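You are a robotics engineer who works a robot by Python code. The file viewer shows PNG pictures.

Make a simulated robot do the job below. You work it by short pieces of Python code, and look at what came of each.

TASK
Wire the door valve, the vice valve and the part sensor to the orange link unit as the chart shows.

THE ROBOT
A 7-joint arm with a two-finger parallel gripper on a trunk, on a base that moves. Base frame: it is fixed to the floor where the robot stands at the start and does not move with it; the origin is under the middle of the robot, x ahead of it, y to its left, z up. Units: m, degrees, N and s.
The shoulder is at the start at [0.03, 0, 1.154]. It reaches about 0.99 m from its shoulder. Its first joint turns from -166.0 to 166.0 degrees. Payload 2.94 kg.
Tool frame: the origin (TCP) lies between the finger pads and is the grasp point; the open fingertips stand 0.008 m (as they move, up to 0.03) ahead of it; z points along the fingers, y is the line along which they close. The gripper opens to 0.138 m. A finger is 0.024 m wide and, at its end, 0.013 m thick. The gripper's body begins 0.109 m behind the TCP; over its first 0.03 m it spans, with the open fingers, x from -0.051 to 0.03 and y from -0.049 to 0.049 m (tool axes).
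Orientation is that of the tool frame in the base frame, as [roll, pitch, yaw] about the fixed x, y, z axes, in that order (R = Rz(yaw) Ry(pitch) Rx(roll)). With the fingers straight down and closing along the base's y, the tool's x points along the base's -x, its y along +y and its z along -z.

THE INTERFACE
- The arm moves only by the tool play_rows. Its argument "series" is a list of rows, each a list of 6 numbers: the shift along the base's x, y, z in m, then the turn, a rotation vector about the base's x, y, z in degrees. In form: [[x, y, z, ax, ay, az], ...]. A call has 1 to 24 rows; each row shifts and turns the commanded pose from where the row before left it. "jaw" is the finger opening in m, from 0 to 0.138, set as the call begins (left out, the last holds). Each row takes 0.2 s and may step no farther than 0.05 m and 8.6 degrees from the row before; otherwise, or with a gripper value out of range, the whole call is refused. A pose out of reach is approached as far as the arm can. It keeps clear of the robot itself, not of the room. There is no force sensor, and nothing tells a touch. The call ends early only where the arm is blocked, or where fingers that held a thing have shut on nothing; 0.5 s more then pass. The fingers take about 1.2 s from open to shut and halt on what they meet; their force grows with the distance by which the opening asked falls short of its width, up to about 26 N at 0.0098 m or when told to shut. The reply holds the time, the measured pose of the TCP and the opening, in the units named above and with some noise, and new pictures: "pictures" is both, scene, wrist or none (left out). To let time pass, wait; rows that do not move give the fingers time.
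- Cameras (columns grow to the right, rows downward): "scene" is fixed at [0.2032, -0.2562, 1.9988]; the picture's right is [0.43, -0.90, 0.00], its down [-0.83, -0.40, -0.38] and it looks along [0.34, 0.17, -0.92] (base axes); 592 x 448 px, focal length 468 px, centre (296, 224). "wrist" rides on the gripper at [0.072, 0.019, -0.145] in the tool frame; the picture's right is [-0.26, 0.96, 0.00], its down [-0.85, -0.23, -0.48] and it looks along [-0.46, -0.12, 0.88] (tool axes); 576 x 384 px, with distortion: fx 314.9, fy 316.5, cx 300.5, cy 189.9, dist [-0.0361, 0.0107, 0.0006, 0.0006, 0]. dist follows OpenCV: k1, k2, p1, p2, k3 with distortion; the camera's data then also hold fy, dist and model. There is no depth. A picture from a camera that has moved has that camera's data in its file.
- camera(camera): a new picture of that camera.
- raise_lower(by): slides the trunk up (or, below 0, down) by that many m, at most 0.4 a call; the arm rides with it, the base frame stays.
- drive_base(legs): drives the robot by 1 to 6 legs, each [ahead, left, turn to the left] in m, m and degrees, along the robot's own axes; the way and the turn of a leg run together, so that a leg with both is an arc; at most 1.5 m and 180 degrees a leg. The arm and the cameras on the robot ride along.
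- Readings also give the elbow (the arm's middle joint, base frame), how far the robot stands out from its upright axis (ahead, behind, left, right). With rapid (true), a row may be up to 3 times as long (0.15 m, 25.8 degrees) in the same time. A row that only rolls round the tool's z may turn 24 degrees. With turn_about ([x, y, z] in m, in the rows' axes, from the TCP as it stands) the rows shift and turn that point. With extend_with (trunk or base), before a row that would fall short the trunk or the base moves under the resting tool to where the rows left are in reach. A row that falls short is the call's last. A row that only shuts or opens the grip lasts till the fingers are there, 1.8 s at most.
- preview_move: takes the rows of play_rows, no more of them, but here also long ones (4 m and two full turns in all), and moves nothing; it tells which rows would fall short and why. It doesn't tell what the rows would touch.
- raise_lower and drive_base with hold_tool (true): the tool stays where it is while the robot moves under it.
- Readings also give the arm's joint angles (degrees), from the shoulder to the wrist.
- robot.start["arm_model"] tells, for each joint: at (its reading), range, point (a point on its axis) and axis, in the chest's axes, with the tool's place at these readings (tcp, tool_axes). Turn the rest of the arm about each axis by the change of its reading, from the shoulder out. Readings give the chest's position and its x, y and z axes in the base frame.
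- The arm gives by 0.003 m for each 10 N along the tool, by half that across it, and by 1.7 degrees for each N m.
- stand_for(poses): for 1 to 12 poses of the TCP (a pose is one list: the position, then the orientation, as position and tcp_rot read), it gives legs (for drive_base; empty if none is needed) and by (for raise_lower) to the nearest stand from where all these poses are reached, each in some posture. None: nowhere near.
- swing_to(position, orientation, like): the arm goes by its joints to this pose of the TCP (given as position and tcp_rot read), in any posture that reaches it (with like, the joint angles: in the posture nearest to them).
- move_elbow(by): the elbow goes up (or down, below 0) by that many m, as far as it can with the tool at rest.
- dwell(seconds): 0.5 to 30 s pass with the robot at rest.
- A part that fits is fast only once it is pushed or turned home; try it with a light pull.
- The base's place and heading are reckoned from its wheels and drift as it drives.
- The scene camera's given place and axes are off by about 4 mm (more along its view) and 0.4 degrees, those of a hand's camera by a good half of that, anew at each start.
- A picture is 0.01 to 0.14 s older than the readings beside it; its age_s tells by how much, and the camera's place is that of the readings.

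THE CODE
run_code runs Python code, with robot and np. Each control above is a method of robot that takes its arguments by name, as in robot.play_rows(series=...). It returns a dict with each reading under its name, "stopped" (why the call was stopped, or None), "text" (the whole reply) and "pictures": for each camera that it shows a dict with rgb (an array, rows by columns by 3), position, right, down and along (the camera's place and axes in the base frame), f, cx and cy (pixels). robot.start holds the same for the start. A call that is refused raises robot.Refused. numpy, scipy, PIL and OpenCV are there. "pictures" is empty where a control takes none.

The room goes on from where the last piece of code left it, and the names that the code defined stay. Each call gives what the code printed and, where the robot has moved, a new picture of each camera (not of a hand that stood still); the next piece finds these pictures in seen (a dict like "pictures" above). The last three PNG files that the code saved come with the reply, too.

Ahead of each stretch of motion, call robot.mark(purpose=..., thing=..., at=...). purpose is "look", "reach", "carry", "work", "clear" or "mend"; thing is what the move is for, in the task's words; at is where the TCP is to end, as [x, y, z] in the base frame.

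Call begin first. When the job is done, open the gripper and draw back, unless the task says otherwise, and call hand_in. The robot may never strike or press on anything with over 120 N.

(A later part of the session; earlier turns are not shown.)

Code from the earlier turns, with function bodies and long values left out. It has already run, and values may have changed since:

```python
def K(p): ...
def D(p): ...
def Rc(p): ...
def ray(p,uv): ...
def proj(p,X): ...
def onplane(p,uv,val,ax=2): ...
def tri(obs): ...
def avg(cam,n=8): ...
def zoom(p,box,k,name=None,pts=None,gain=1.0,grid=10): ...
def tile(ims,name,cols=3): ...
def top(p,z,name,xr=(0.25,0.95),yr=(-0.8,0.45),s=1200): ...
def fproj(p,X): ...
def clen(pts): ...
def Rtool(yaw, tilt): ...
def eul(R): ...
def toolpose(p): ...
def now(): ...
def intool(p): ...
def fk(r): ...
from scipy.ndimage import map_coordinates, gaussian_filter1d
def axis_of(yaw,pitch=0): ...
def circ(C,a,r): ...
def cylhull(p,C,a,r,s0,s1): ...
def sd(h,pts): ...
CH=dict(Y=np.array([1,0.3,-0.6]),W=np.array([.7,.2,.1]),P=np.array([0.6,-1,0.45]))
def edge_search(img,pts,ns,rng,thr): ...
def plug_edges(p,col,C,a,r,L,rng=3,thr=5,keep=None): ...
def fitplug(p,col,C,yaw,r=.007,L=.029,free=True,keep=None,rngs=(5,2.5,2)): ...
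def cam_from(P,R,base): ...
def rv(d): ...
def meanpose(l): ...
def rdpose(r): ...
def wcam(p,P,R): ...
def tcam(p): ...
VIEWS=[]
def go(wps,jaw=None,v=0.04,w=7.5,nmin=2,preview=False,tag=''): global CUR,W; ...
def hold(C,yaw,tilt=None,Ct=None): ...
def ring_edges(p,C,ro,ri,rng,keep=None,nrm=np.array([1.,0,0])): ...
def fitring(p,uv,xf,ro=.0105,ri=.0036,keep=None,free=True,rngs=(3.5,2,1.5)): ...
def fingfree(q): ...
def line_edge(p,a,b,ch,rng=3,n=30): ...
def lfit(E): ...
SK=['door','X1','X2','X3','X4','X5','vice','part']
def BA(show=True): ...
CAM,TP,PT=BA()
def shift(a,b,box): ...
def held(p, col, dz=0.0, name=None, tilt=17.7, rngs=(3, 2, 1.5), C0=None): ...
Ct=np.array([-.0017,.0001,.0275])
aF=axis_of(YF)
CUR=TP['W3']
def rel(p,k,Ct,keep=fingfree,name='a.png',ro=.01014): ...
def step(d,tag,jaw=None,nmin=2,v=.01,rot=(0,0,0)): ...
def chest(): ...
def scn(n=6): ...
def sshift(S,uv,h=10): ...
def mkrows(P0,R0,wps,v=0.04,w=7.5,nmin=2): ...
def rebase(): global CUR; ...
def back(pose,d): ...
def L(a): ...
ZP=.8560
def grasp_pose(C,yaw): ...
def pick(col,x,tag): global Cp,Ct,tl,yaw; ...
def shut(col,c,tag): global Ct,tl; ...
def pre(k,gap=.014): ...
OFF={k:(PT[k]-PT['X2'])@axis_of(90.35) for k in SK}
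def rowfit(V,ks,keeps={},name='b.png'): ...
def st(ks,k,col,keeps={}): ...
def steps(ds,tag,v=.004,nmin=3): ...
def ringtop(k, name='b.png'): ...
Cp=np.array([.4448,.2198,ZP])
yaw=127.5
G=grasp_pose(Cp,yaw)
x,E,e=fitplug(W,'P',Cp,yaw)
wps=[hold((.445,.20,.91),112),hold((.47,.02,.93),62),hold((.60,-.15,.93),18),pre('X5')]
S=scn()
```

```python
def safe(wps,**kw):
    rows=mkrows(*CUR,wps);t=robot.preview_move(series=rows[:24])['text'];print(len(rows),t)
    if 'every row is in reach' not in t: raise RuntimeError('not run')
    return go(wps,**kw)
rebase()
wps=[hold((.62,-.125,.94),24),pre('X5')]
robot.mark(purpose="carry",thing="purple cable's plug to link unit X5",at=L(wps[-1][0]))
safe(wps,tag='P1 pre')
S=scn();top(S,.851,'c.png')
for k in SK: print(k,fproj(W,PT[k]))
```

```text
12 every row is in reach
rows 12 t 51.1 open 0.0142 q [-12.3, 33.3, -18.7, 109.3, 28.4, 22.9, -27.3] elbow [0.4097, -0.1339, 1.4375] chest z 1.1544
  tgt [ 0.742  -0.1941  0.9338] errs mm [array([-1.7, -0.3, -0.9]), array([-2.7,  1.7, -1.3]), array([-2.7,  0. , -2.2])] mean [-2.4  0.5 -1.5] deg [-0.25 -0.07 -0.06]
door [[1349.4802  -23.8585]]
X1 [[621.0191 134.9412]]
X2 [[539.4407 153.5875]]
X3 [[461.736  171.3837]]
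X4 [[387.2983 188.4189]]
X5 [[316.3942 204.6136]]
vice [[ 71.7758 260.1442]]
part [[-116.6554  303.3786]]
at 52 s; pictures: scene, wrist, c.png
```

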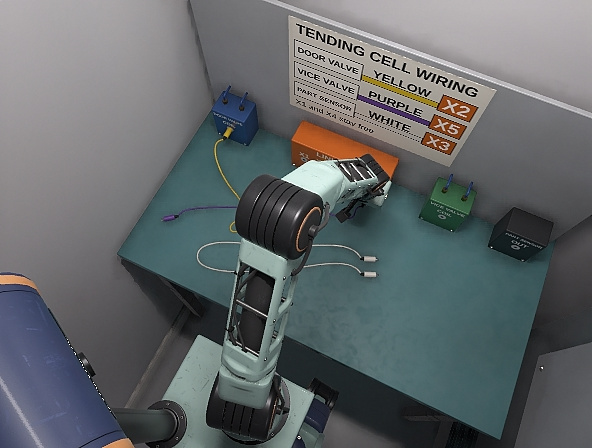

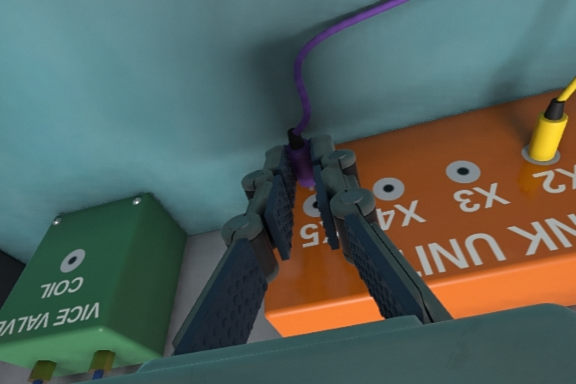

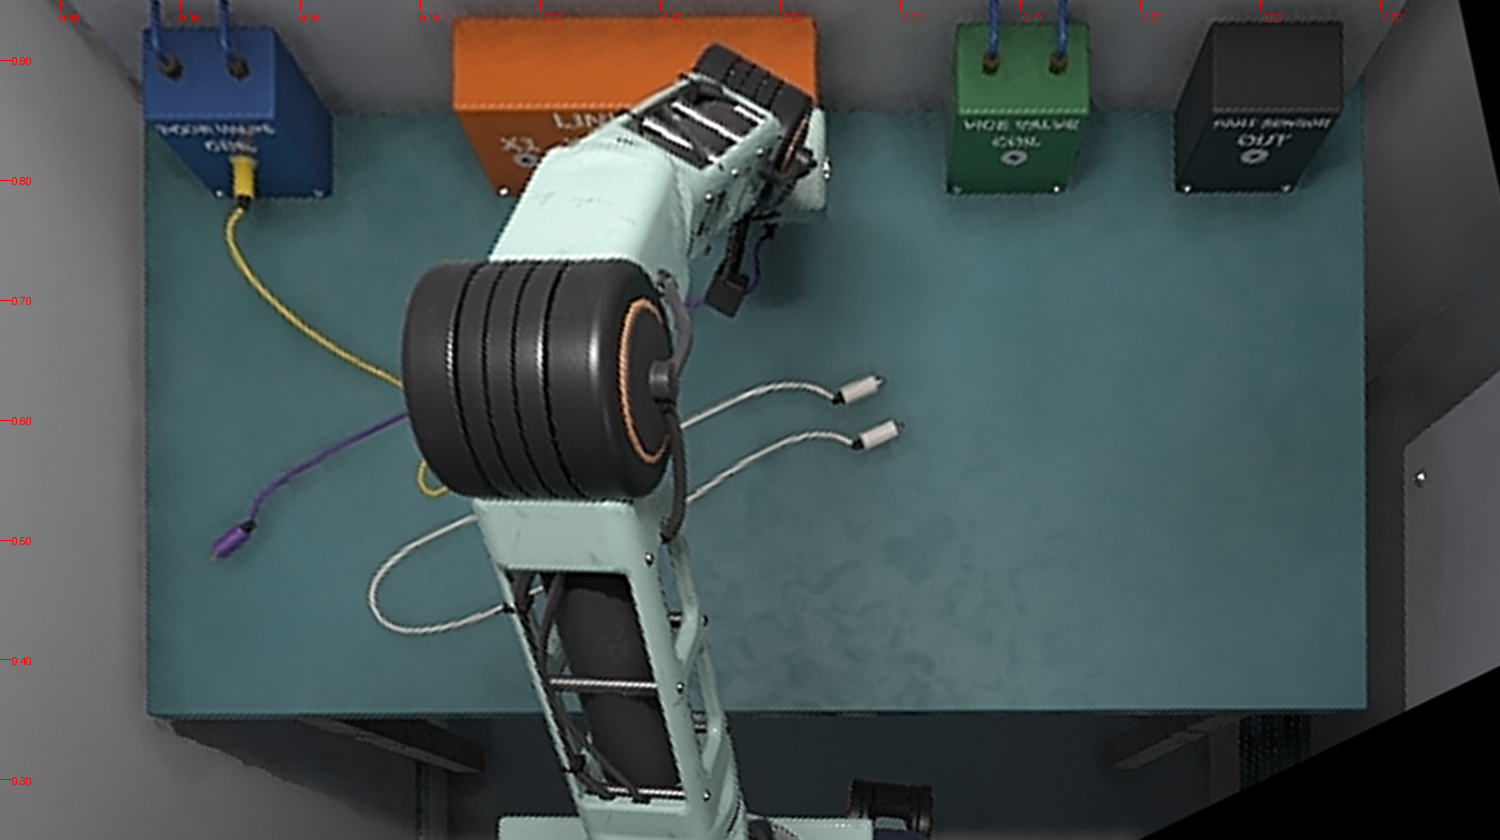

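```python
kX4={'X4':lambda q:q[:,0]>378}
d=st(['X3','X4','X5','vice'],'X5','P',kX4)
print('slip px',shift(VIEWS[-3]['W'],W,(288,142,306,156)))
zoom(W,(505,85,576,180),10,'c.png')
```

```text
X3 [ 0.7871 -0.097   0.908 ] [10.0959  3.2675] 90 0.1
   X4 [ 0.7874 -0.1451  0.908 ] [10.1   3.24] 73 0.12
   X5 [ 0.7877 -0.1933  0.908 ] [10.1002  3.2399] 42 0.07
   vice [ 0.7888 -0.3875  0.908 ] [10.0968  3.2554] 90 0.08
   res [ 0.1  0.2 -0.3  0.1  0.3 -0.4 -0.1  0.1  0.2  0.2]
held [10.493   0.3469 -0.028   7.0498 27.1   ] z -25.620173340832004 57 0.166
socket [ 0.7875 -0.1933  0.9081] tip-socket [-15.7851   0.04    -1.3554] (no slip) [-16.1547  -0.209   -1.3548] [-179.7374   18.2098 -179.5819]
chest [0.16, -0.1688, 1.1544] [1.0, -0.0054, 0.0]
slip px (array([0.3947, 0.802 ]), 0.913)
at 52 s; pictures: b.png, a.png, c.png
```

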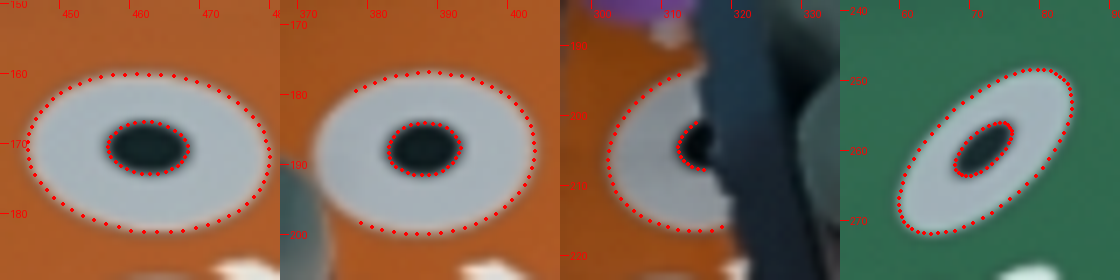

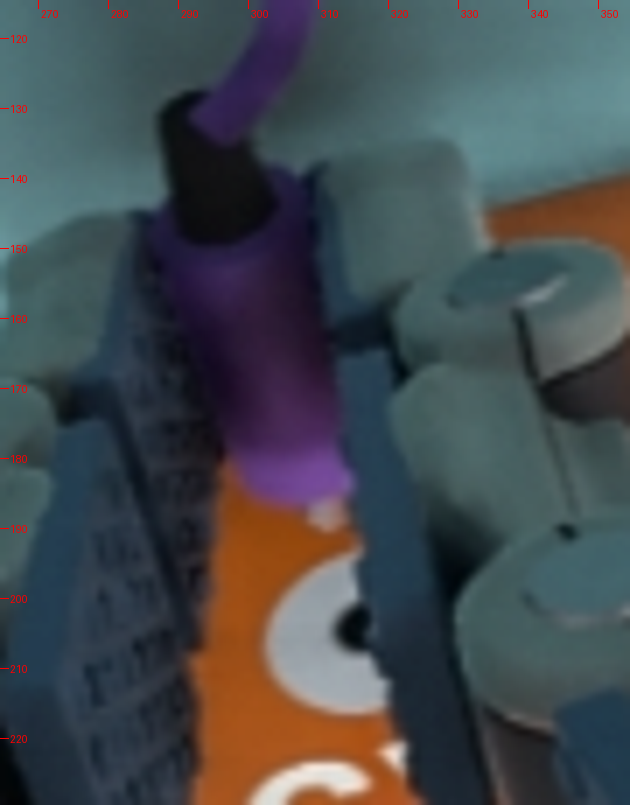

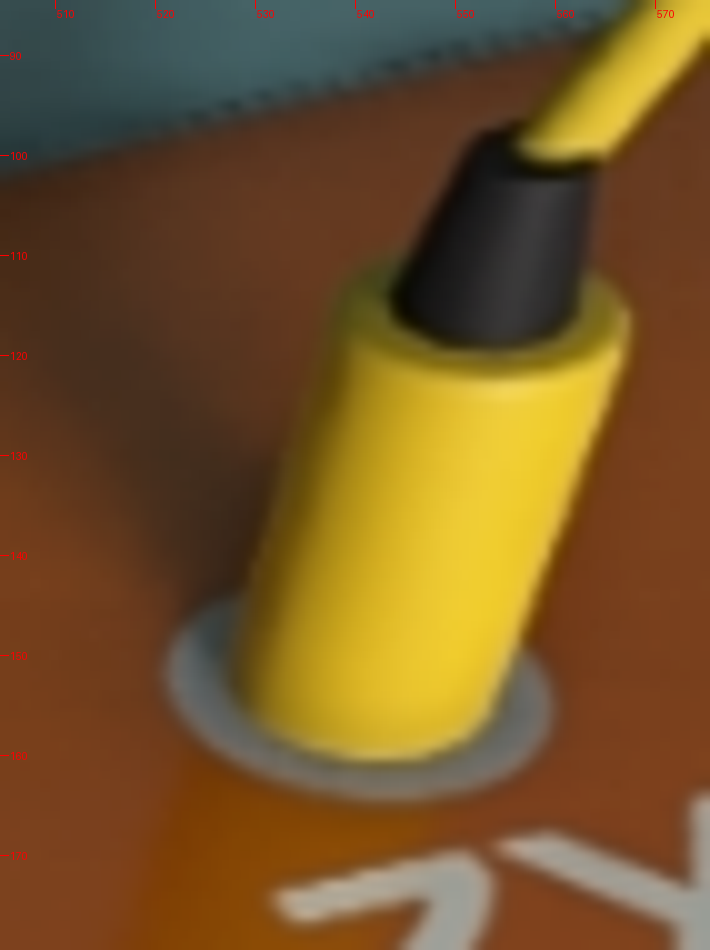

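```python
PT['vice']=np.array([.7888,-.3880,.9081]);OFF['vice']=OFF['X5']-.19422
step((13.3,.15,.6),'P1 near',nmin=4);d=st(['X3','X4','X5','vice'],'X5','P',kX4)
```

```text
rows 4 t 53.5 open 0.0142 q [-12.3, 34.8, -19.0, 106.2, 28.1, 24.5, -26.5] elbow [0.4205, -0.1294, 1.4316] chest z 1.1544
  tgt [ 0.7553 -0.194   0.9344] errs mm [array([-1.6, -0.3, -0.5]), array([-2. , -0. , -0.1]), array([-1.3,  0.1, -0.8])] mean [-1.6 -0.1 -0.5] deg [-0.22 -0.13 -0.03]
   X3 [ 0.7871 -0.0976  0.9084] [10.0911  3.2218] 90 0.1
   X4 [ 0.7874 -0.1457  0.9084] [10.1   3.24] 70 0.13
   X5 [ 0.7877 -0.1937  0.9086] [10.1   3.24] 30 0.07
   vice [ 0.7888 -0.3877  0.9086] [10.0936  3.2606] 90 0.09
   res [ 0.1  0.   0.   0.6 -0.2 -0.8  0.1  0.2 -0.  -0.2]
held [10.2456  0.3883 -0.641   7.0499 27.1   ] z -25.620173340832004 51 0.161
socket [ 0.7878 -0.1937  0.9084] tip-socket [-2.1988  0.178   0.0205] (no slip) [-2.3205 -0.1111  0.0214] [-179.7652   18.272  -179.559 ]
chest [0.1598, -0.1687, 1.1544] [1.0, -0.0053, 0.0002]
at 53 s; pictures: scene, wrist, b.png, a.png
```

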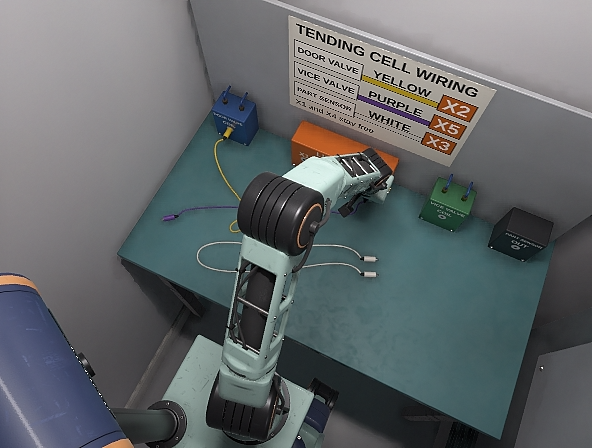

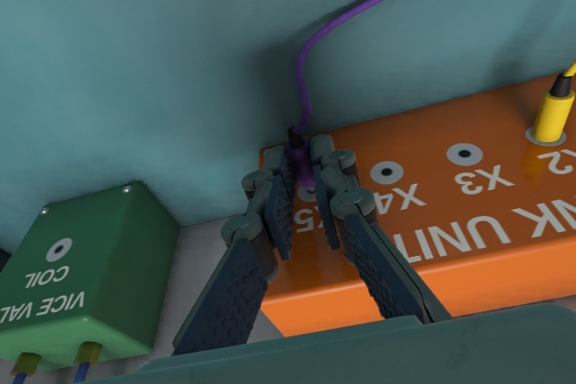

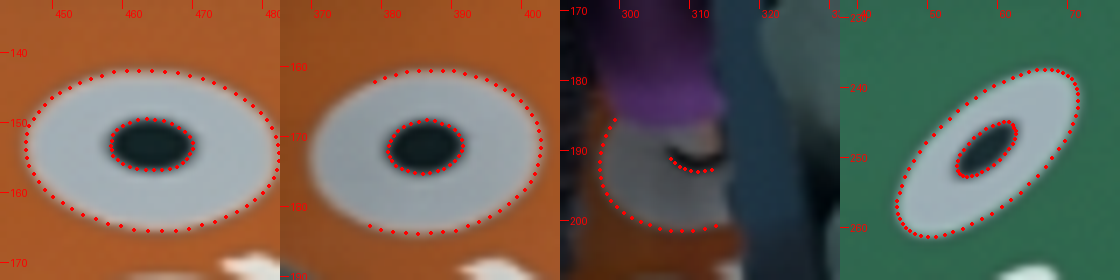

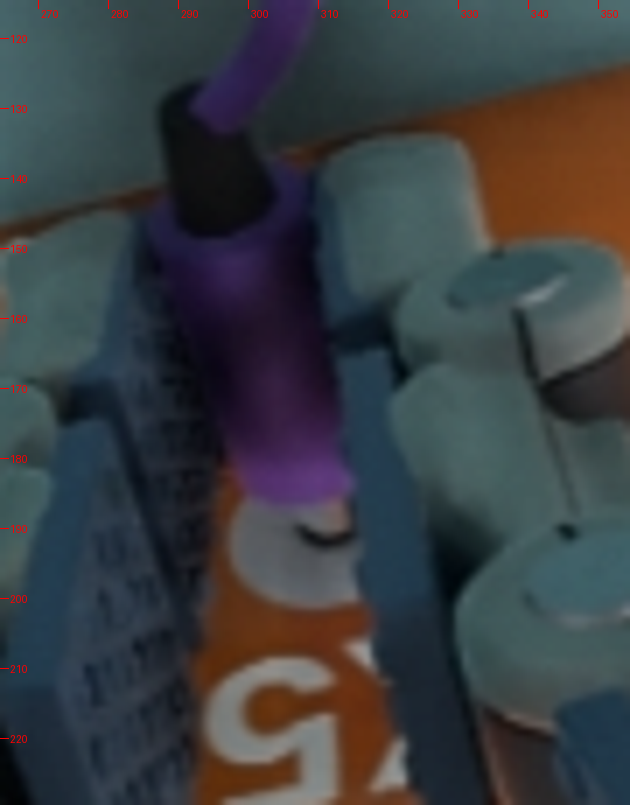

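```python
robot.mark(purpose="work",thing="press the purple plug into X5",at=L(VIEWS[-1]['P']+[.0102,0,0]))
steps([(2,0,-.15),(19.7,.1,-.15)],'P1 in',v=.005);d=st(['X3','X4','vice'],'X5','P',kX4);ringtop('X5')
```

```text
rows 7 t 55.0 open 0.0142 q [-12.3, 37.0, -19.6, 102.2, 27.3, 28.1, -25.0] elbow [0.4276, -0.1314, 1.4222] chest z 1.1533
  tgt [ 0.775  -0.1939  0.9343] errs mm [array([-11.7,  -0.9,  -0.9]), array([-10.8,   0.6,  -1.5]), array([-11.1,   0.5,  -2.4])] mean [-11.2   0.1  -1.6] deg [ 0.11  1.33 -0.12]
   X3 [ 0.7871 -0.0977  0.9081] [10.0567  3.2234] 90 0.11
   X4 [ 0.7874 -0.1456  0.9081] [10.0999  3.24  ] 68 0.13
   vice [ 0.7888 -0.3867  0.9086] [10.0083  3.3038] 90 0.09
   res [-0.1 -0.3  0.2  0.5 -0.1 -0.2  0.4 -0.3]
held [10.3589  0.3604 -1.2462  7.0499 27.1   ] z -25.620173340832004 43 0.232
socket [ 0.7882 -0.1936  0.9077] tip-socket [ 6.9402  0.3522 -1.3641] (no slip) [ 6.7046  0.0906 -1.3592] [ 179.8723   16.8171 -179.755 ]
chest [0.1582, -0.1683, 1.1533] [1.0, -0.0054, 0.0024]
nose gap mm (no slip) 2.6 contrast 7.8 pitch 16.82
chest [0.1582, -0.1683, 1.1533] [1.0, -0.0054, 0.0024]
at 55 s; pictures: scene, wrist, a.png, b.png
```

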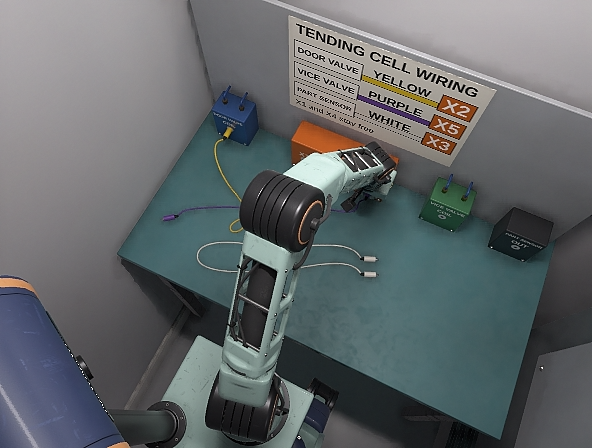

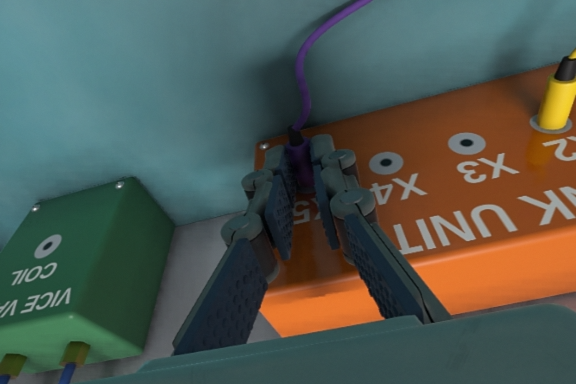

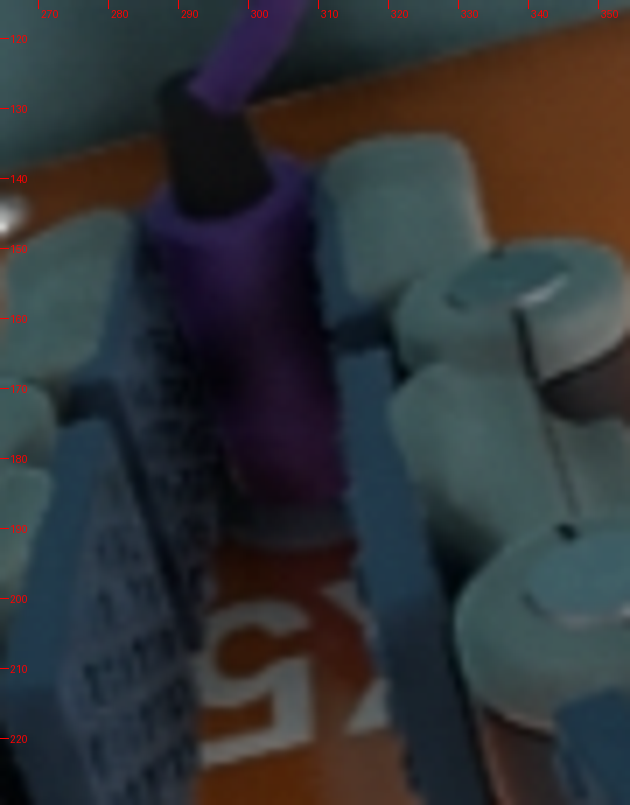

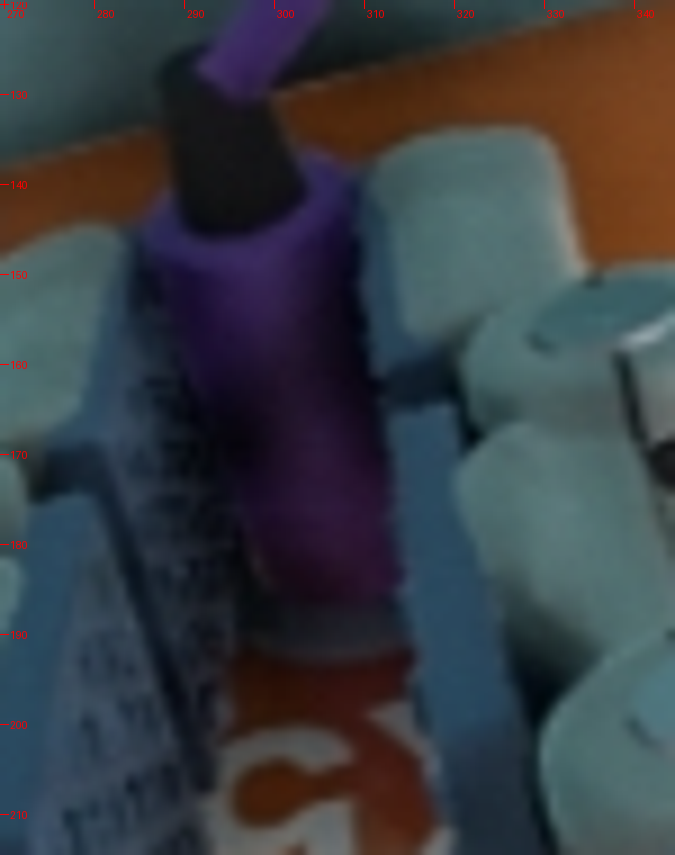

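```python
steps([(0,0,2.0)],'P1 in2');d=st(['X3','X4','vice'],'X5','P',kX4);ringtop('X5')
tile([zoom(v['W'],(275,115,330,205),9,gain=3) for v in VIEWS[-3:]],'a.png')
```

```text
rows 3 t 55.8 open 0.0142 q [-12.4, 37.0, -19.7, 102.0, 27.2, 28.4, -24.8] elbow [0.4282, -0.1286, 1.4195] chest z 1.1547
  tgt [ 0.775  -0.1939  0.9363] errs mm [array([-11.7,  -1.7,  -2.1]), array([-10.8,   1.9,  -1.5]), array([-10.3,   0.5,  -2.4])] mean [-10.9   0.2  -2. ] deg [ 0.11  1.46 -0.17]
   X3 [ 0.7871 -0.0972  0.9083] [10.1076  3.2556] 90 0.11
   X4 [ 0.7874 -0.1454  0.9083] [10.1001  3.2401] 68 0.14
   vice [ 0.7888 -0.3879  0.9085] [10.1089  3.2149] 90 0.09
   res [-0.  -0.4  0.   0.5  0.  -0.1 -0.1 -0.1]
held [ 8.8787  0.4614 -1.1543  7.05   27.1001] z -25.620173340832004 44 0.217
socket [ 0.7875 -0.1935  0.9086] tip-socket [ 6.3996  0.4535 -0.6801] (no slip) [ 7.6439  0.0973 -0.7126] [ 179.8738   16.6821 -179.8029]
chest [0.1587, -0.1688, 1.1547] [1.0, -0.0054, 0.0018]
nose gap mm (no slip) 11.9 contrast 3.2 pitch 16.68
chest [0.1587, -0.1688, 1.1547] [1.0, -0.0054, 0.0018]
at 56 s; pictures: scene, wrist, b.png, a.png
```

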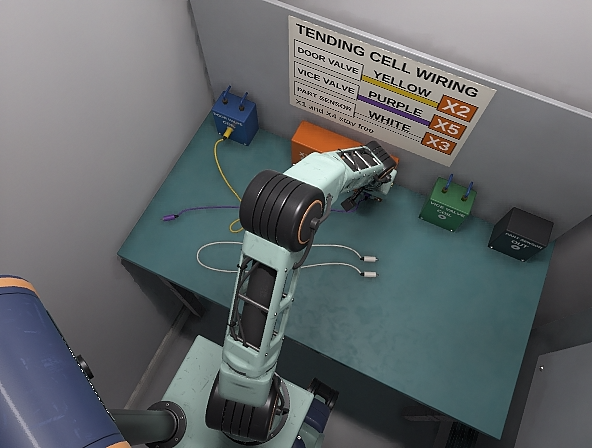

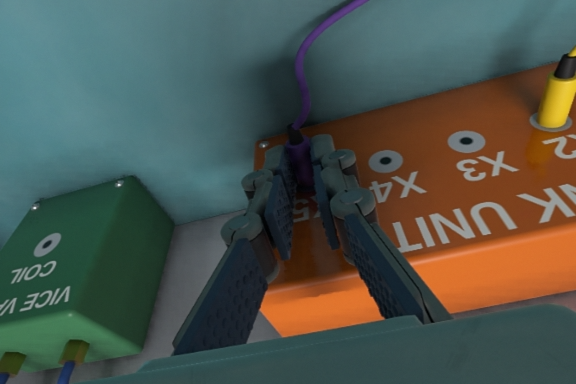

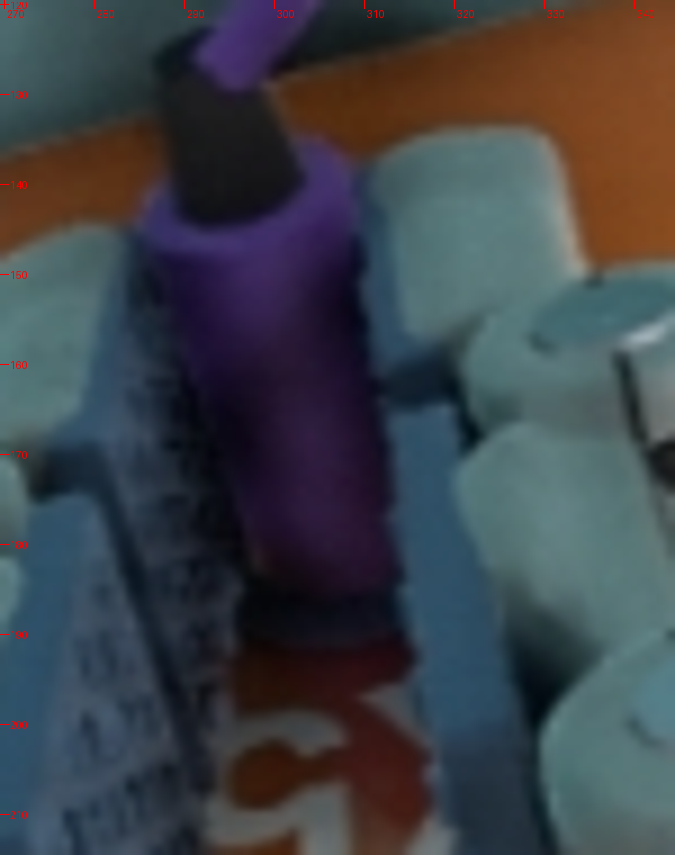

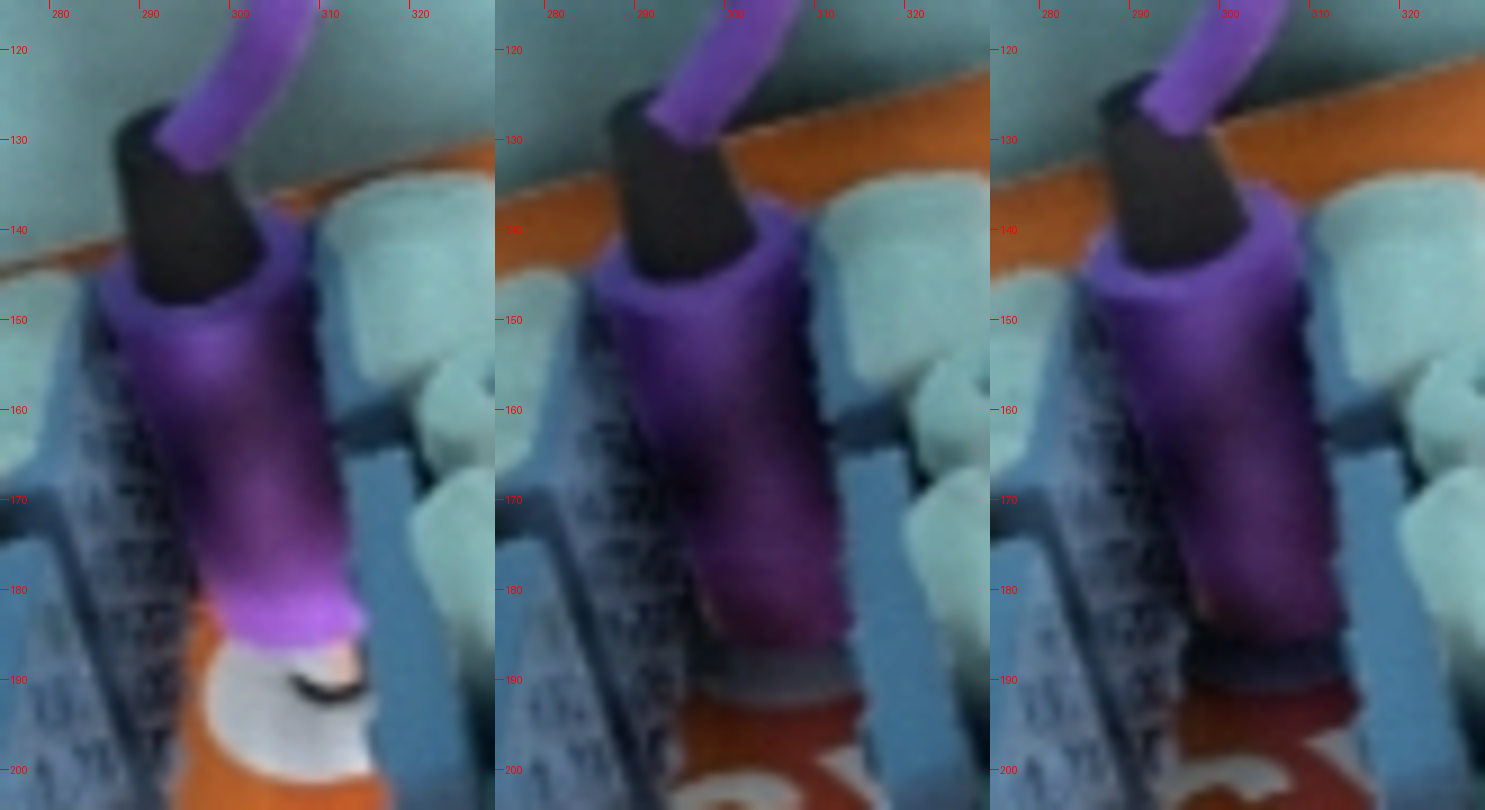

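```python
robot.mark(purpose="work",thing="light pull on the purple plug in X5",at=L(VIEWS[-1]['P']))
steps([(-12,-.08,0)],'P1 pull',v=.007,nmin=4);d=st(['X3','X4','vice'],'X5','P',kX4)
tile([zoom(v['W'],(275,115,330,205),9,gain=3) for v in VIEWS[-3:]],'a.png')
```

```text
rows 4 t 57.0 open 0.0142 q [-12.1, 35.6, -18.9, 104.4, 27.9, 25.3, -25.8] elbow [0.4226, -0.1318, 1.4285] chest z 1.1545
  tgt [ 0.763  -0.194   0.9363] errs mm [array([-0.5, -0.9,  0.8]), array([ 0.8,  0.6, -2. ]), array([ 0.7,  0.2, -1.5])] mean [ 0.3 -0.  -0.9] deg [-0.06 -0.33 -0.29]
   X3 [ 0.7871 -0.0976  0.9079] [10.1034  3.2725] 90 0.1
   X4 [ 0.7874 -0.1457  0.9078] [10.1001  3.2402] 67 0.11
   vice [ 0.7888 -0.389   0.9079] [10.1281  3.2729] 90 0.1
   res [ 0.2 -0.5 -0.3  0.6  0.1 -0.1 -0.5 -0.4]
held [ 7.7231  0.648   0.2924  7.0496 27.1   ] z -25.620173340832004 55 0.264
socket [ 0.7872 -0.1939  0.9084] tip-socket [5.5659 0.6214 1.597 ] (no slip) [7.9658 0.0779 1.6113] [-179.9322   18.47   -179.8718]
chest [0.1605, -0.1692, 1.1545] [1.0, -0.0054, -0.0006]
at 57 s; pictures: scene, wrist, b.png, a.png
```

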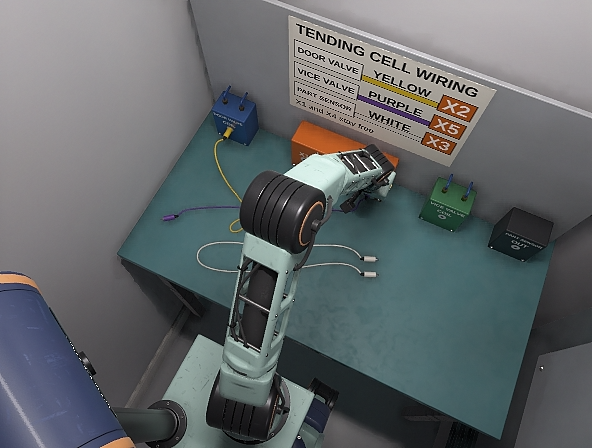

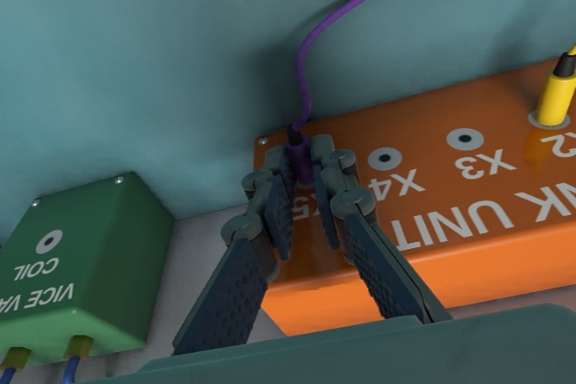

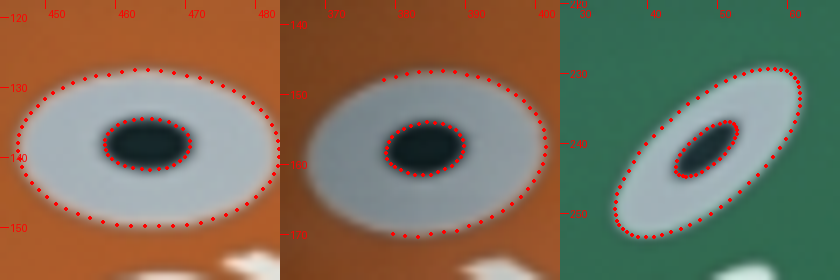

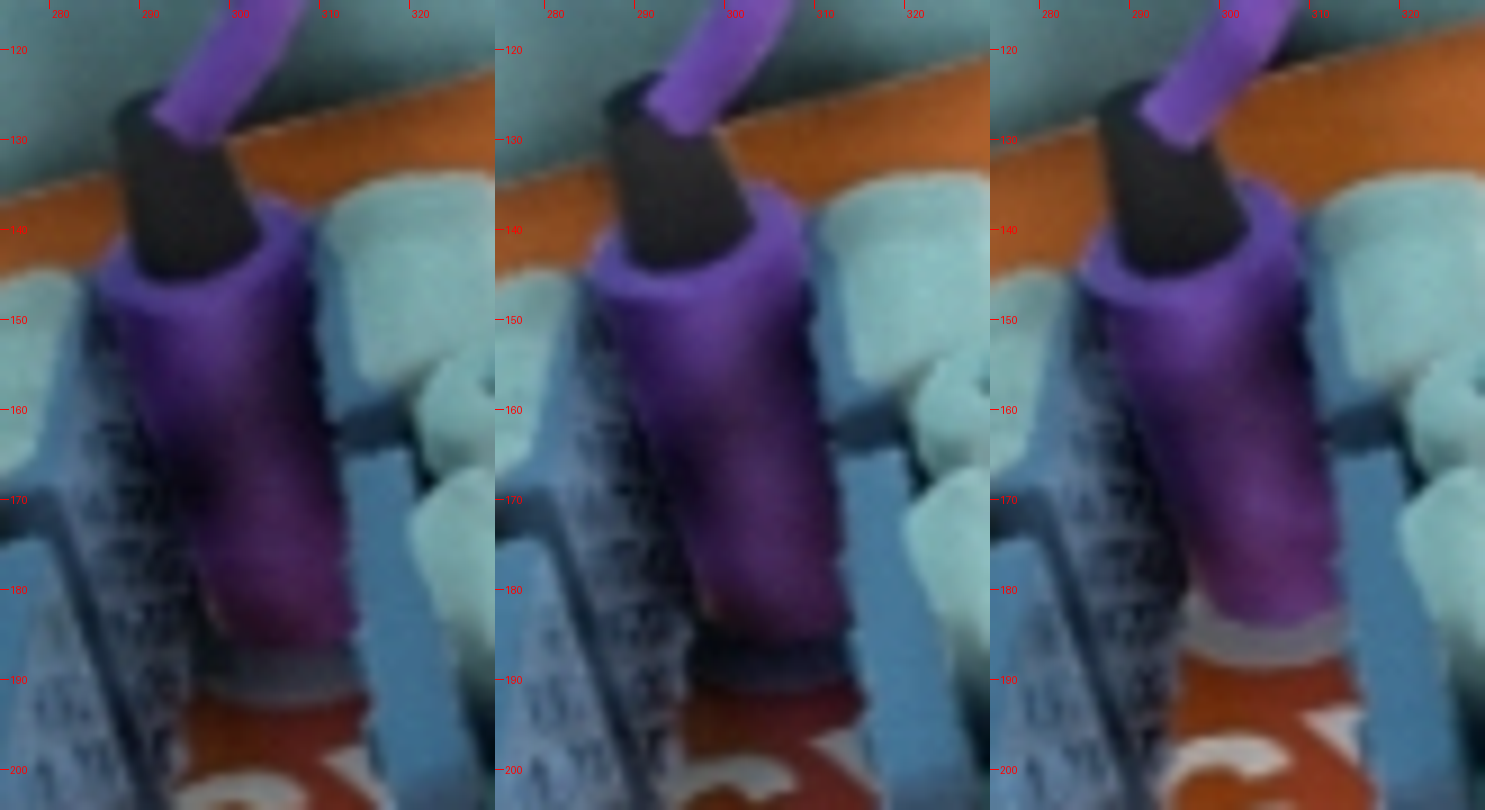

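```python
robot.mark(purpose="clear",thing="purple plug in X5",at=L(back((VIEWS[-1]['P'],VIEWS[-1]['R']),.05)[0]))
step((1.5,0,0),'P1 open',jaw=.028,nmin=2)
opens=[v for v in VIEWS if v['tag'].endswith('open')]
tile([zoom(v['W'],(275,115,335,205),9,gain=2.5) for v in opens],'a.png')
def seat(V,s):
    # distance from the socket's face to the boot's base and to the nose, along the top of the plug
    p=wcam(V['W'],V['P'],V['R']);a=p['rgb'].astype(float);out=[]
    def prof(r,ds,ch):
        pr=[]
        for d in ds:
            q=fproj(p,[s-aF*d/1e3+r*np.array([0,np.sin(t),np.cos(t)]) for t in np.radians(np.arange(-25,30,5))])
            pr.append([map_coordinates(a[...,c],[q[:,1],q[:,0]],order=3).mean() for c in range(3)])
        g=gaussian_filter1d(np.array(pr),3,axis=0,order=1);g=np.linalg.norm(g,axis=1);return round(ds[g.argmax()],2)
    return dict(ring=prof(.0101,np.arange(-1.5,1.5,.1),0),nose=prof(.007,np.arange(-1,3,.1),0),boot=prof(.0044,np.arange(26.5,32,.1),0))
s=rowfit(opens[0],['X1','X4','X5'],{'X1':lambda q:q[:,0]>378},name=None)('X2');print('Y X2',seat(opens[0],s))
s=rowfit(opens[1],['door','X1'],name=None)('door');print('Y door',seat(opens[1],s))
s=rowfit(opens[2],['X3','X4','vice'],kX4,name=None)('X5');print('P X5',seat(opens[2],s))
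```

```text
rows 2 t 58.1 open 0.0276 q [-12.0, 35.5, -18.8, 104.4, 27.8, 25.3, -25.9] elbow [0.423, -0.1332, 1.4284] chest z 1.1545
  tgt [ 0.7645 -0.194   0.9363] errs mm [array([-2. , -1. , -0.4]), array([-0.7,  0.5, -0.4]), array([-1. ,  0.2, -0.4])] mean [-1.2 -0.1 -0.4] deg [-0.07 -0.34 -0.24]
   X1 [ 0.7866 -0.0016  0.9085] [10.1   3.24] 70 0.11
   X4 [ 0.7874 -0.1455  0.9086] [10.1166  3.2338] 90 0.11
   X5 [ 0.7877 -0.1935  0.9087] [10.1039  3.2547] 90 0.1
   res [ 0.  -0.  -0.2  0.2  0.2 -0.2 -0.  -0.2]
Y X2 {'ring': np.float64(-0.2), 'nose': np.float64(0.6), 'boot': np.float64(29.3)}
   door [0.7854 0.2222 0.9082] [10.1   3.24] 9 0.06
   X1 [ 0.7866 -0.0013  0.9082] [10.0628  3.3046] 90 0.1
   res [-0.  -0.1  0.   0.1 -0.3  0.3]
Y door {'ring': np.float64(0.2), 'nose': np.float64(0.6), 'boot': np.float64(29.1)}
   X3 [ 0.7871 -0.0976  0.9089] [10.0408  3.2642] 90 0.12
   X4 [ 0.7874 -0.1455  0.9089] [10.1   3.24] 68 0.13
   vice [ 0.7888 -0.3868  0.9091] [10.0482  3.2023] 90 0.1
   res [-0.  -0.3  0.   0.4 -0.  -0.1  0.1 -0.2]
P X5 {'ring': np.float64(-0.2), 'nose': np.float64(0.9), 'boot': np.float64(29.7)}
at 58 s; pictures: scene, wrist, a.png
```

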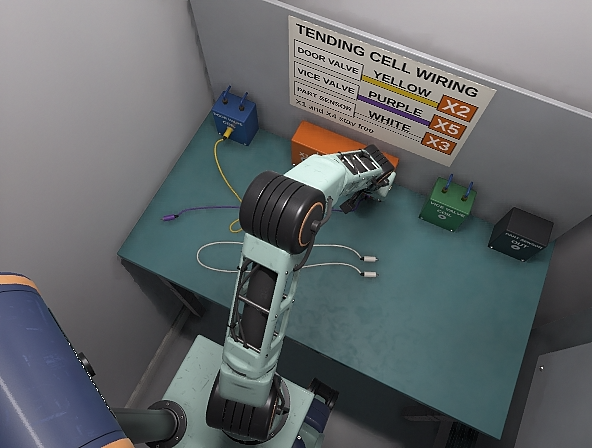

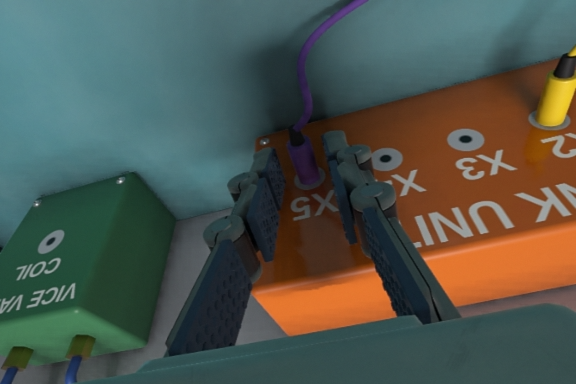

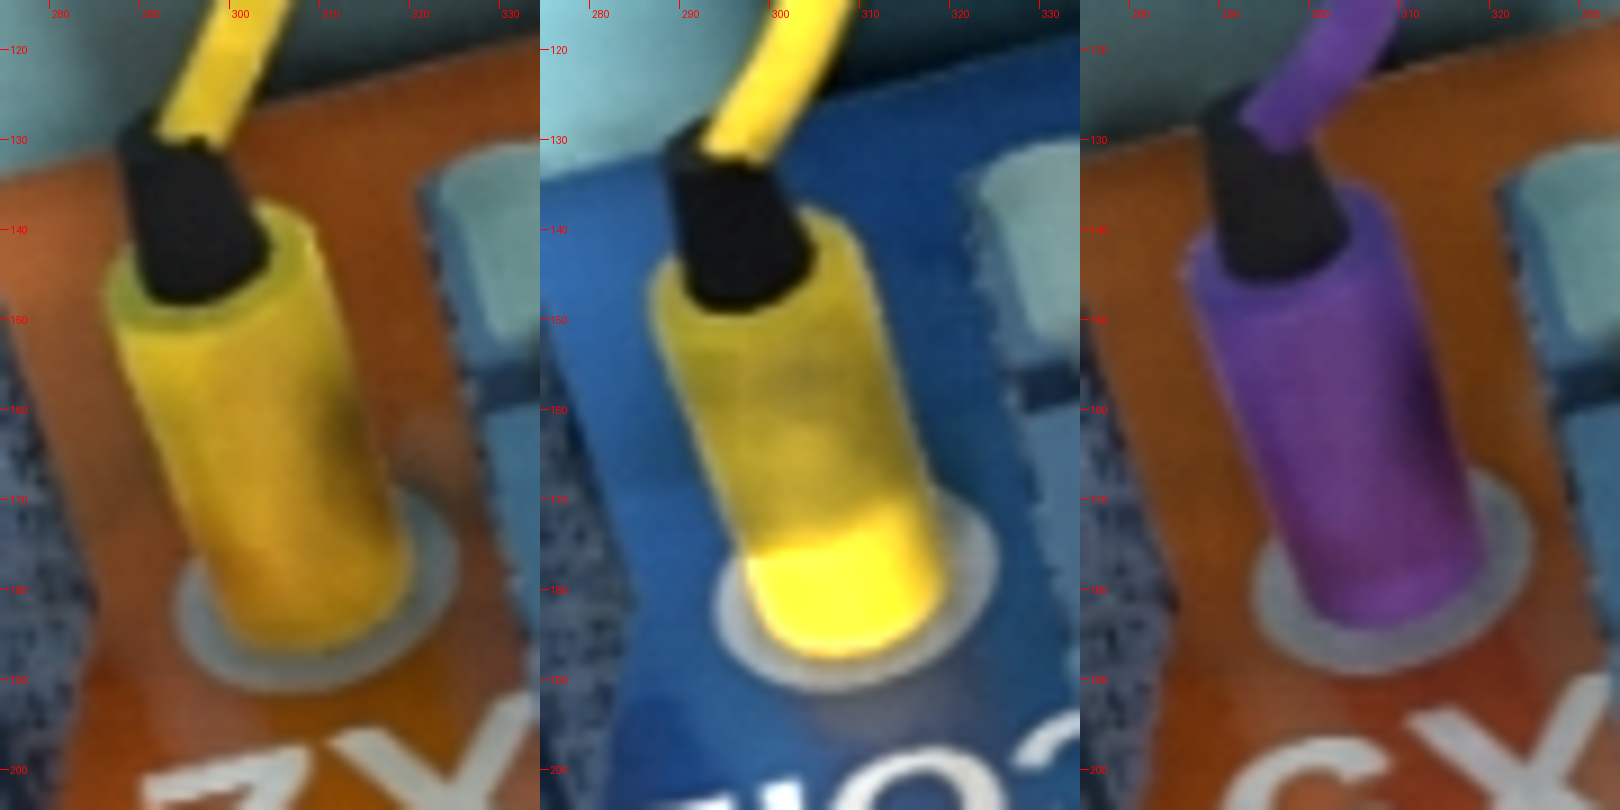

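```python
robot.mark(purpose="mend",thing="press the purple plug fully home in X5",at=L(VIEWS[-1]['P']+[0,0,-.005]))
step((-.5,.3,-5),'P1 low',nmin=3)
s=rowfit(VIEWS[-1],['X3','X4','vice'],kX4,name=None)('X5');print('P X5',seat(VIEWS[-1],s),1e3*(s-VIEWS[-1]['P']))
go([],jaw=0.0,nmin=1,tag='P1 regrip')
s=rowfit(VIEWS[-1],['X3','X4','vice'],kX4,name=None)('X5');print('P X5',seat(VIEWS[-1],s),1e3*(s-VIEWS[-1]['P']))
steps([(9.5,.05,.7)],'P1 in3',v=.005)
s=rowfit(VIEWS[-1],['X3','X4','vice'],kX4,name=None)('X5');print('P X5',seat(VIEWS[-1],s),1e3*(s-VIEWS[-1]['P']));chest()
tile([zoom(v['W'],(275,120,335,210),9,gain=2.8) for v in VIEWS[-3:]],'a.png')
```

```text
rows 3 t 59.0 open 0.0276 q [-11.6, 36.0, -18.4, 104.5, 28.1, 24.7, -26.2] elbow [0.4235, -0.1335, 1.4274] chest z 1.1543
  tgt [ 0.764  -0.1937  0.9313] errs mm [array([-0.7, -1.8,  0.7]), array([-0.5, -1.3, -0.7]), array([-1.4, -0.9, -0.6])] mean [-0.9 -1.3 -0.2] deg [-0.1  -0.39 -0.25]
   X3 [ 0.7871 -0.0985  0.9085] [10.061   3.2418] 90 0.11
   X4 [ 0.7874 -0.1464  0.9085] [10.0998  3.2399] 70 0.11
   vice [ 0.7888 -0.3878  0.9089] [10.0519  3.3105] 90 0.08
   res [ 0.1 -0.2 -0.1  0.4  0.  -0.1  0.1 -0.5]
P X5 {'ring': np.float64(0.0), 'nose': np.float64(1.0), 'boot': np.float64(29.7)} [ 24.9917   0.5907 -22.9018]
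rows 1 t 59.8 open 0.0138 q [-11.6, 36.0, -18.3, 104.5, 28.1, 24.7, -26.2] elbow [0.4235, -0.1335, 1.4274] chest z 1.1542
  tgt [ 0.764  -0.1937  0.9313] errs mm [array([-0.8, -1.5,  0.3]), array([-0.6, -0.9, -1.1]), array([-1.3,  0.3, -0.9])] mean [-0.9 -0.7 -0.6] deg [-0.07 -0.36 -0.2 ]
   X3 [ 0.7871 -0.0983  0.9087] [10.0438  3.27  ] 90 0.1
   X4 [ 0.7874 -0.1462  0.9087] [10.0999  3.2399] 70 0.12
   vice [ 0.7888 -0.3875  0.909 ] [10.0548  3.2589] 90 0.08
   res [ 0.1 -0.2 -0.1  0.3  0.  -0.1  0.1 -0.4]
P X5 {'ring': np.float64(0.0), 'nose': np.float64(0.7), 'boot': np.float64(29.7)} [ 25.0916   0.1774 -22.4297]
rows 3 t 60.6 open 0.0138 q [-11.9, 37.0, -19.0, 102.6, 27.5, 27.2, -25.3] elbow [0.4264, -0.1328, 1.4256] chest z 1.1547
  tgt [ 0.7735 -0.1936  0.932 ] errs mm [array([-9.5, -1.1, -0.3]), array([-9.3, -0.6, -0.4]), array([-10.1,   0.6,  -1. ])] mean [-9.6 -0.3 -0.6] deg [ 0.17  0.96 -0.17]
   X3 [ 0.7871 -0.0977  0.9086] [10.0734  3.2122] 90 0.09
   X4 [ 0.7874 -0.1457  0.9086] [10.1   3.24] 70 0.11
   vice [ 0.7888 -0.3873  0.9087] [10.0618  3.2936] 90 0.09
   res [-0.2 -0.3  0.2  0.4 -0.  -0.1  0.1  0.1]
P X5 {'ring': np.float64(0.0), 'nose': np.float64(0.1), 'boot': np.float64(28.5)} [ 24.1026   0.2614 -23.0984]
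chest [0.1576, -0.1684, 1.1547] [1.0, -0.0054, 0.002]
at 61 s; pictures: scene, wrist, a.png
```

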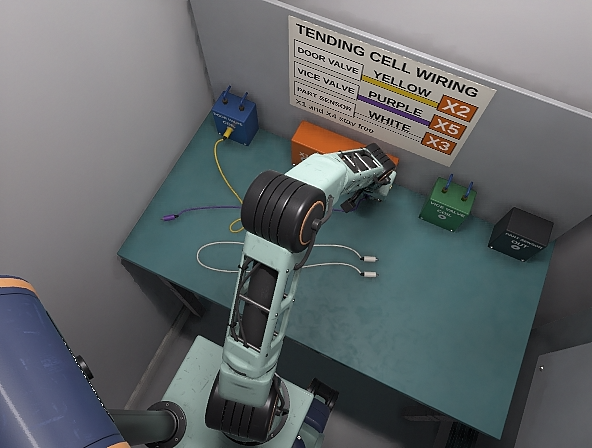

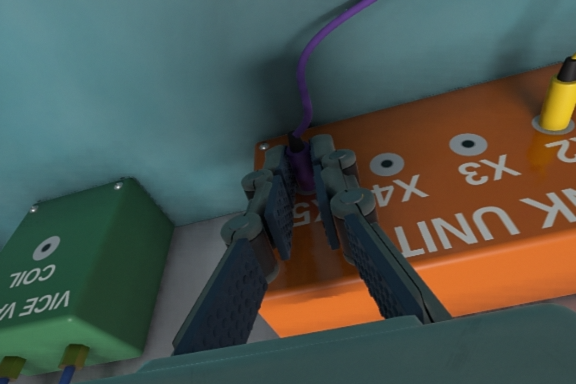

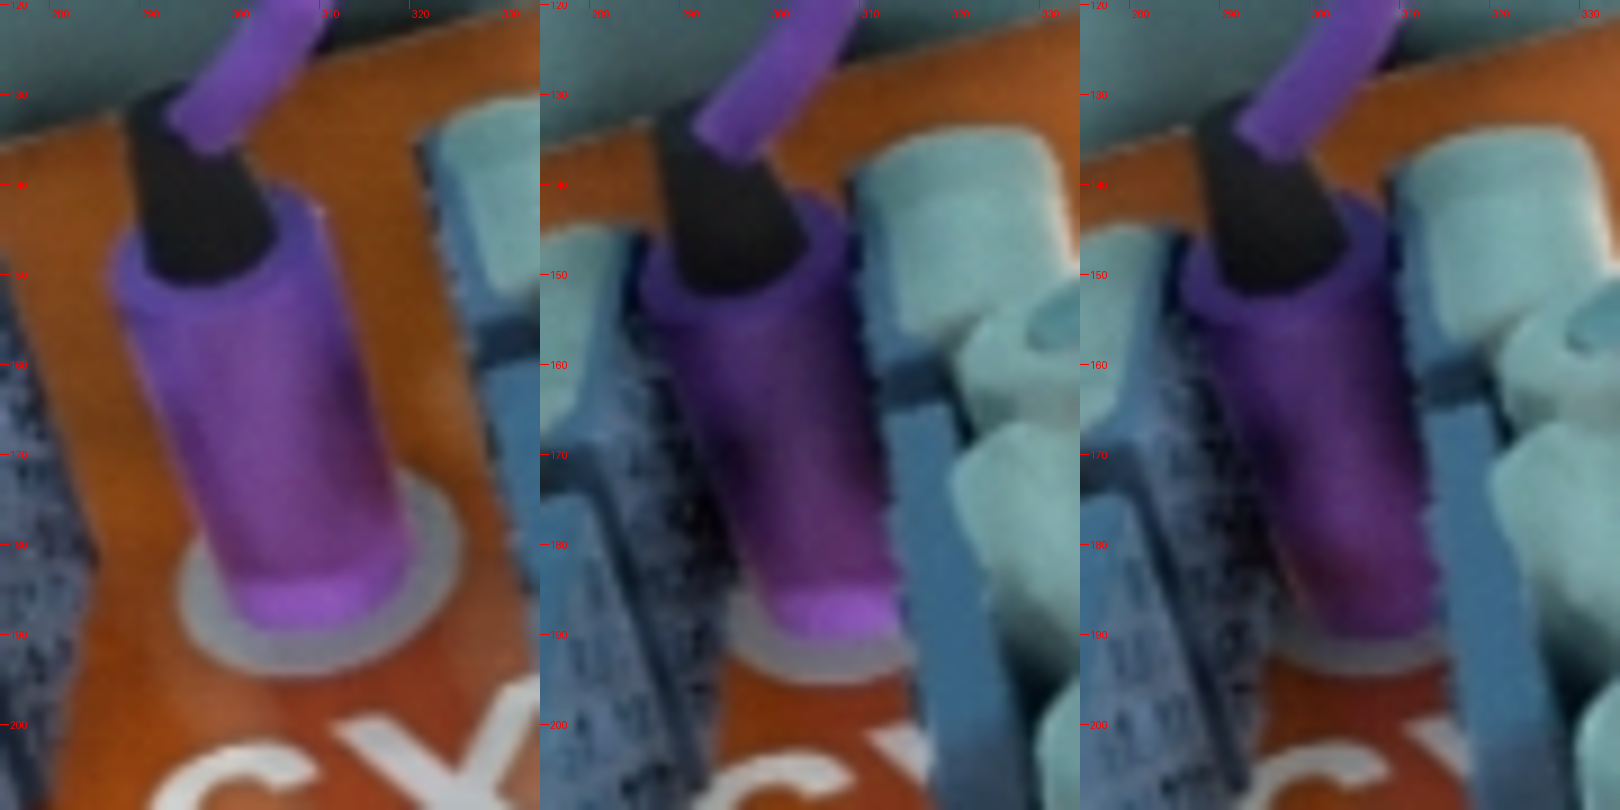

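```python
def sx5():
    s=rowfit(VIEWS[-1],['X3','X4','vice'],kX4,name=None)('X5');print('P X5',seat(VIEWS[-1],s),1e3*(s-VIEWS[-1]['P']),eul(VIEWS[-1]['R']));chest();return seat(VIEWS[-1],s)
robot.mark(purpose="work",thing="light pull on the purple plug in X5",at=L(VIEWS[-1]['P']))
steps([(-11,-.07,-.7)],'P1 pull2',v=.007,nmin=4);q=sx5()
if q['boot']<29.8:
    robot.mark(purpose="clear",thing="purple plug in X5",at=L(back((VIEWS[-1]['P'],VIEWS[-1]['R']),.05)[0]))
    step((1.5,0,0),'P1 open',jaw=.028,nmin=2);sx5()
tile([zoom(v['W'],(275,120,335,210),9,gain=2.8) for v in VIEWS[-3:]],'a.png')
for v in VIEWS:
    if v['tag'] in('Y1 in3','Y1 in4','Y1 pull','Y1 pull2','Y1 open'):
        import io,contextlib
        with contextlib.redirect_stdout(io.StringIO()): s=rowfit(v,['X1','X4','X5'],{'X1':lambda q:q[:,0]>378},name=None)('X2')
        print(v['tag'],seat(v,s))
S=scn();zoom(S,(150,195,200,235),14,'b.png',gain=1.5)
```

```text
rows 4 t 61.7 open 0.0138 q [-11.7, 36.0, -18.4, 104.4, 27.9, 24.8, -25.9] elbow [0.4256, -0.1329, 1.4254] chest z 1.1543
  tgt [ 0.7625 -0.1937  0.9313] errs mm [array([ 0.5, -0.1,  0.6]), array([ 1.2, -0.4, -0.2]), array([ 1.5, -0.3, -0.4])] mean [ 1.1 -0.3 -0. ] deg [-0.04 -0.26 -0.3 ]
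   X3 [ 0.7871 -0.0981  0.9093] [10.0213  3.2394] 90 0.11
   X4 [ 0.7874 -0.146   0.9093] [10.0999  3.24  ] 70 0.09
   vice [ 0.7888 -0.3873  0.9094] [10.0474  3.2426] 90 0.08
   res [-0.  -0.2  0.   0.2 -0.  -0.  -0.1  0.1]
P X5 {'ring': np.float64(-0.1), 'nose': np.float64(0.3), 'boot': np.float64(29.2)} [ 24.6153   0.0282 -22.4652] [-179.9528   18.4004 -179.8814]
chest [0.1605, -0.1692, 1.1543] [1.0, -0.0055, -0.0003]
rows 2 t 62.9 open 0.0279 q [-11.8, 36.0, -18.4, 104.5, 27.9, 24.8, -25.8] elbow [0.425, -0.1316, 1.4263] chest z 1.1543
  tgt [ 0.764  -0.1937  0.9313] errs mm [array([-2.1,  0.8,  0.1]), array([-0.6,  2. , -1.7]), array([-1.1,  0.8, -0.9])] mean [-1.3  1.2 -0.8] deg [-0.   -0.26 -0.26]
   X3 [ 0.7871 -0.0974  0.9081] [10.0412  3.2697] 90 0.11
   X4 [ 0.7874 -0.1454  0.908 ] [10.1     3.2401] 68 0.12
   vice [ 0.7888 -0.3871  0.9081] [10.073   3.2853] 90 0.09
   res [-0.1 -0.3  0.1  0.3 -0.  -0.  -0.1  0.1]
P X5 {'ring': np.float64(-0.1), 'nose': np.float64(0.3), 'boot': np.float64(29.2)} [ 25.2268  -0.9024 -22.6642] [-179.9983   18.3991 -179.863 ]
chest [0.1601, -0.1691, 1.1543] [1.0, -0.0054, -0.0001]
Y1 in3 {'ring': np.float64(-0.2), 'nose': np.float64(0.4), 'boot': np.float64(28.7)}
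Y1 in4 {'ring': np.float64(-0.2), 'nose': np.float64(0.3), 'boot': np.float64(28.6)}
Y1 pull {'ring': np.float64(-0.2), 'nose': np.float64(0.6), 'boot': np.float64(29.3)}
Y1 pull2 {'ring': np.float64(-0.2), 'nose': np.float64(0.6), 'boot': np.float64(29.4)}
Y1 open {'ring': np.float64(-0.2), 'nose': np.float64(0.6), 'boot': np.float64(29.3)}
at 63 s; pictures: scene, wrist, a.png, b.png
```

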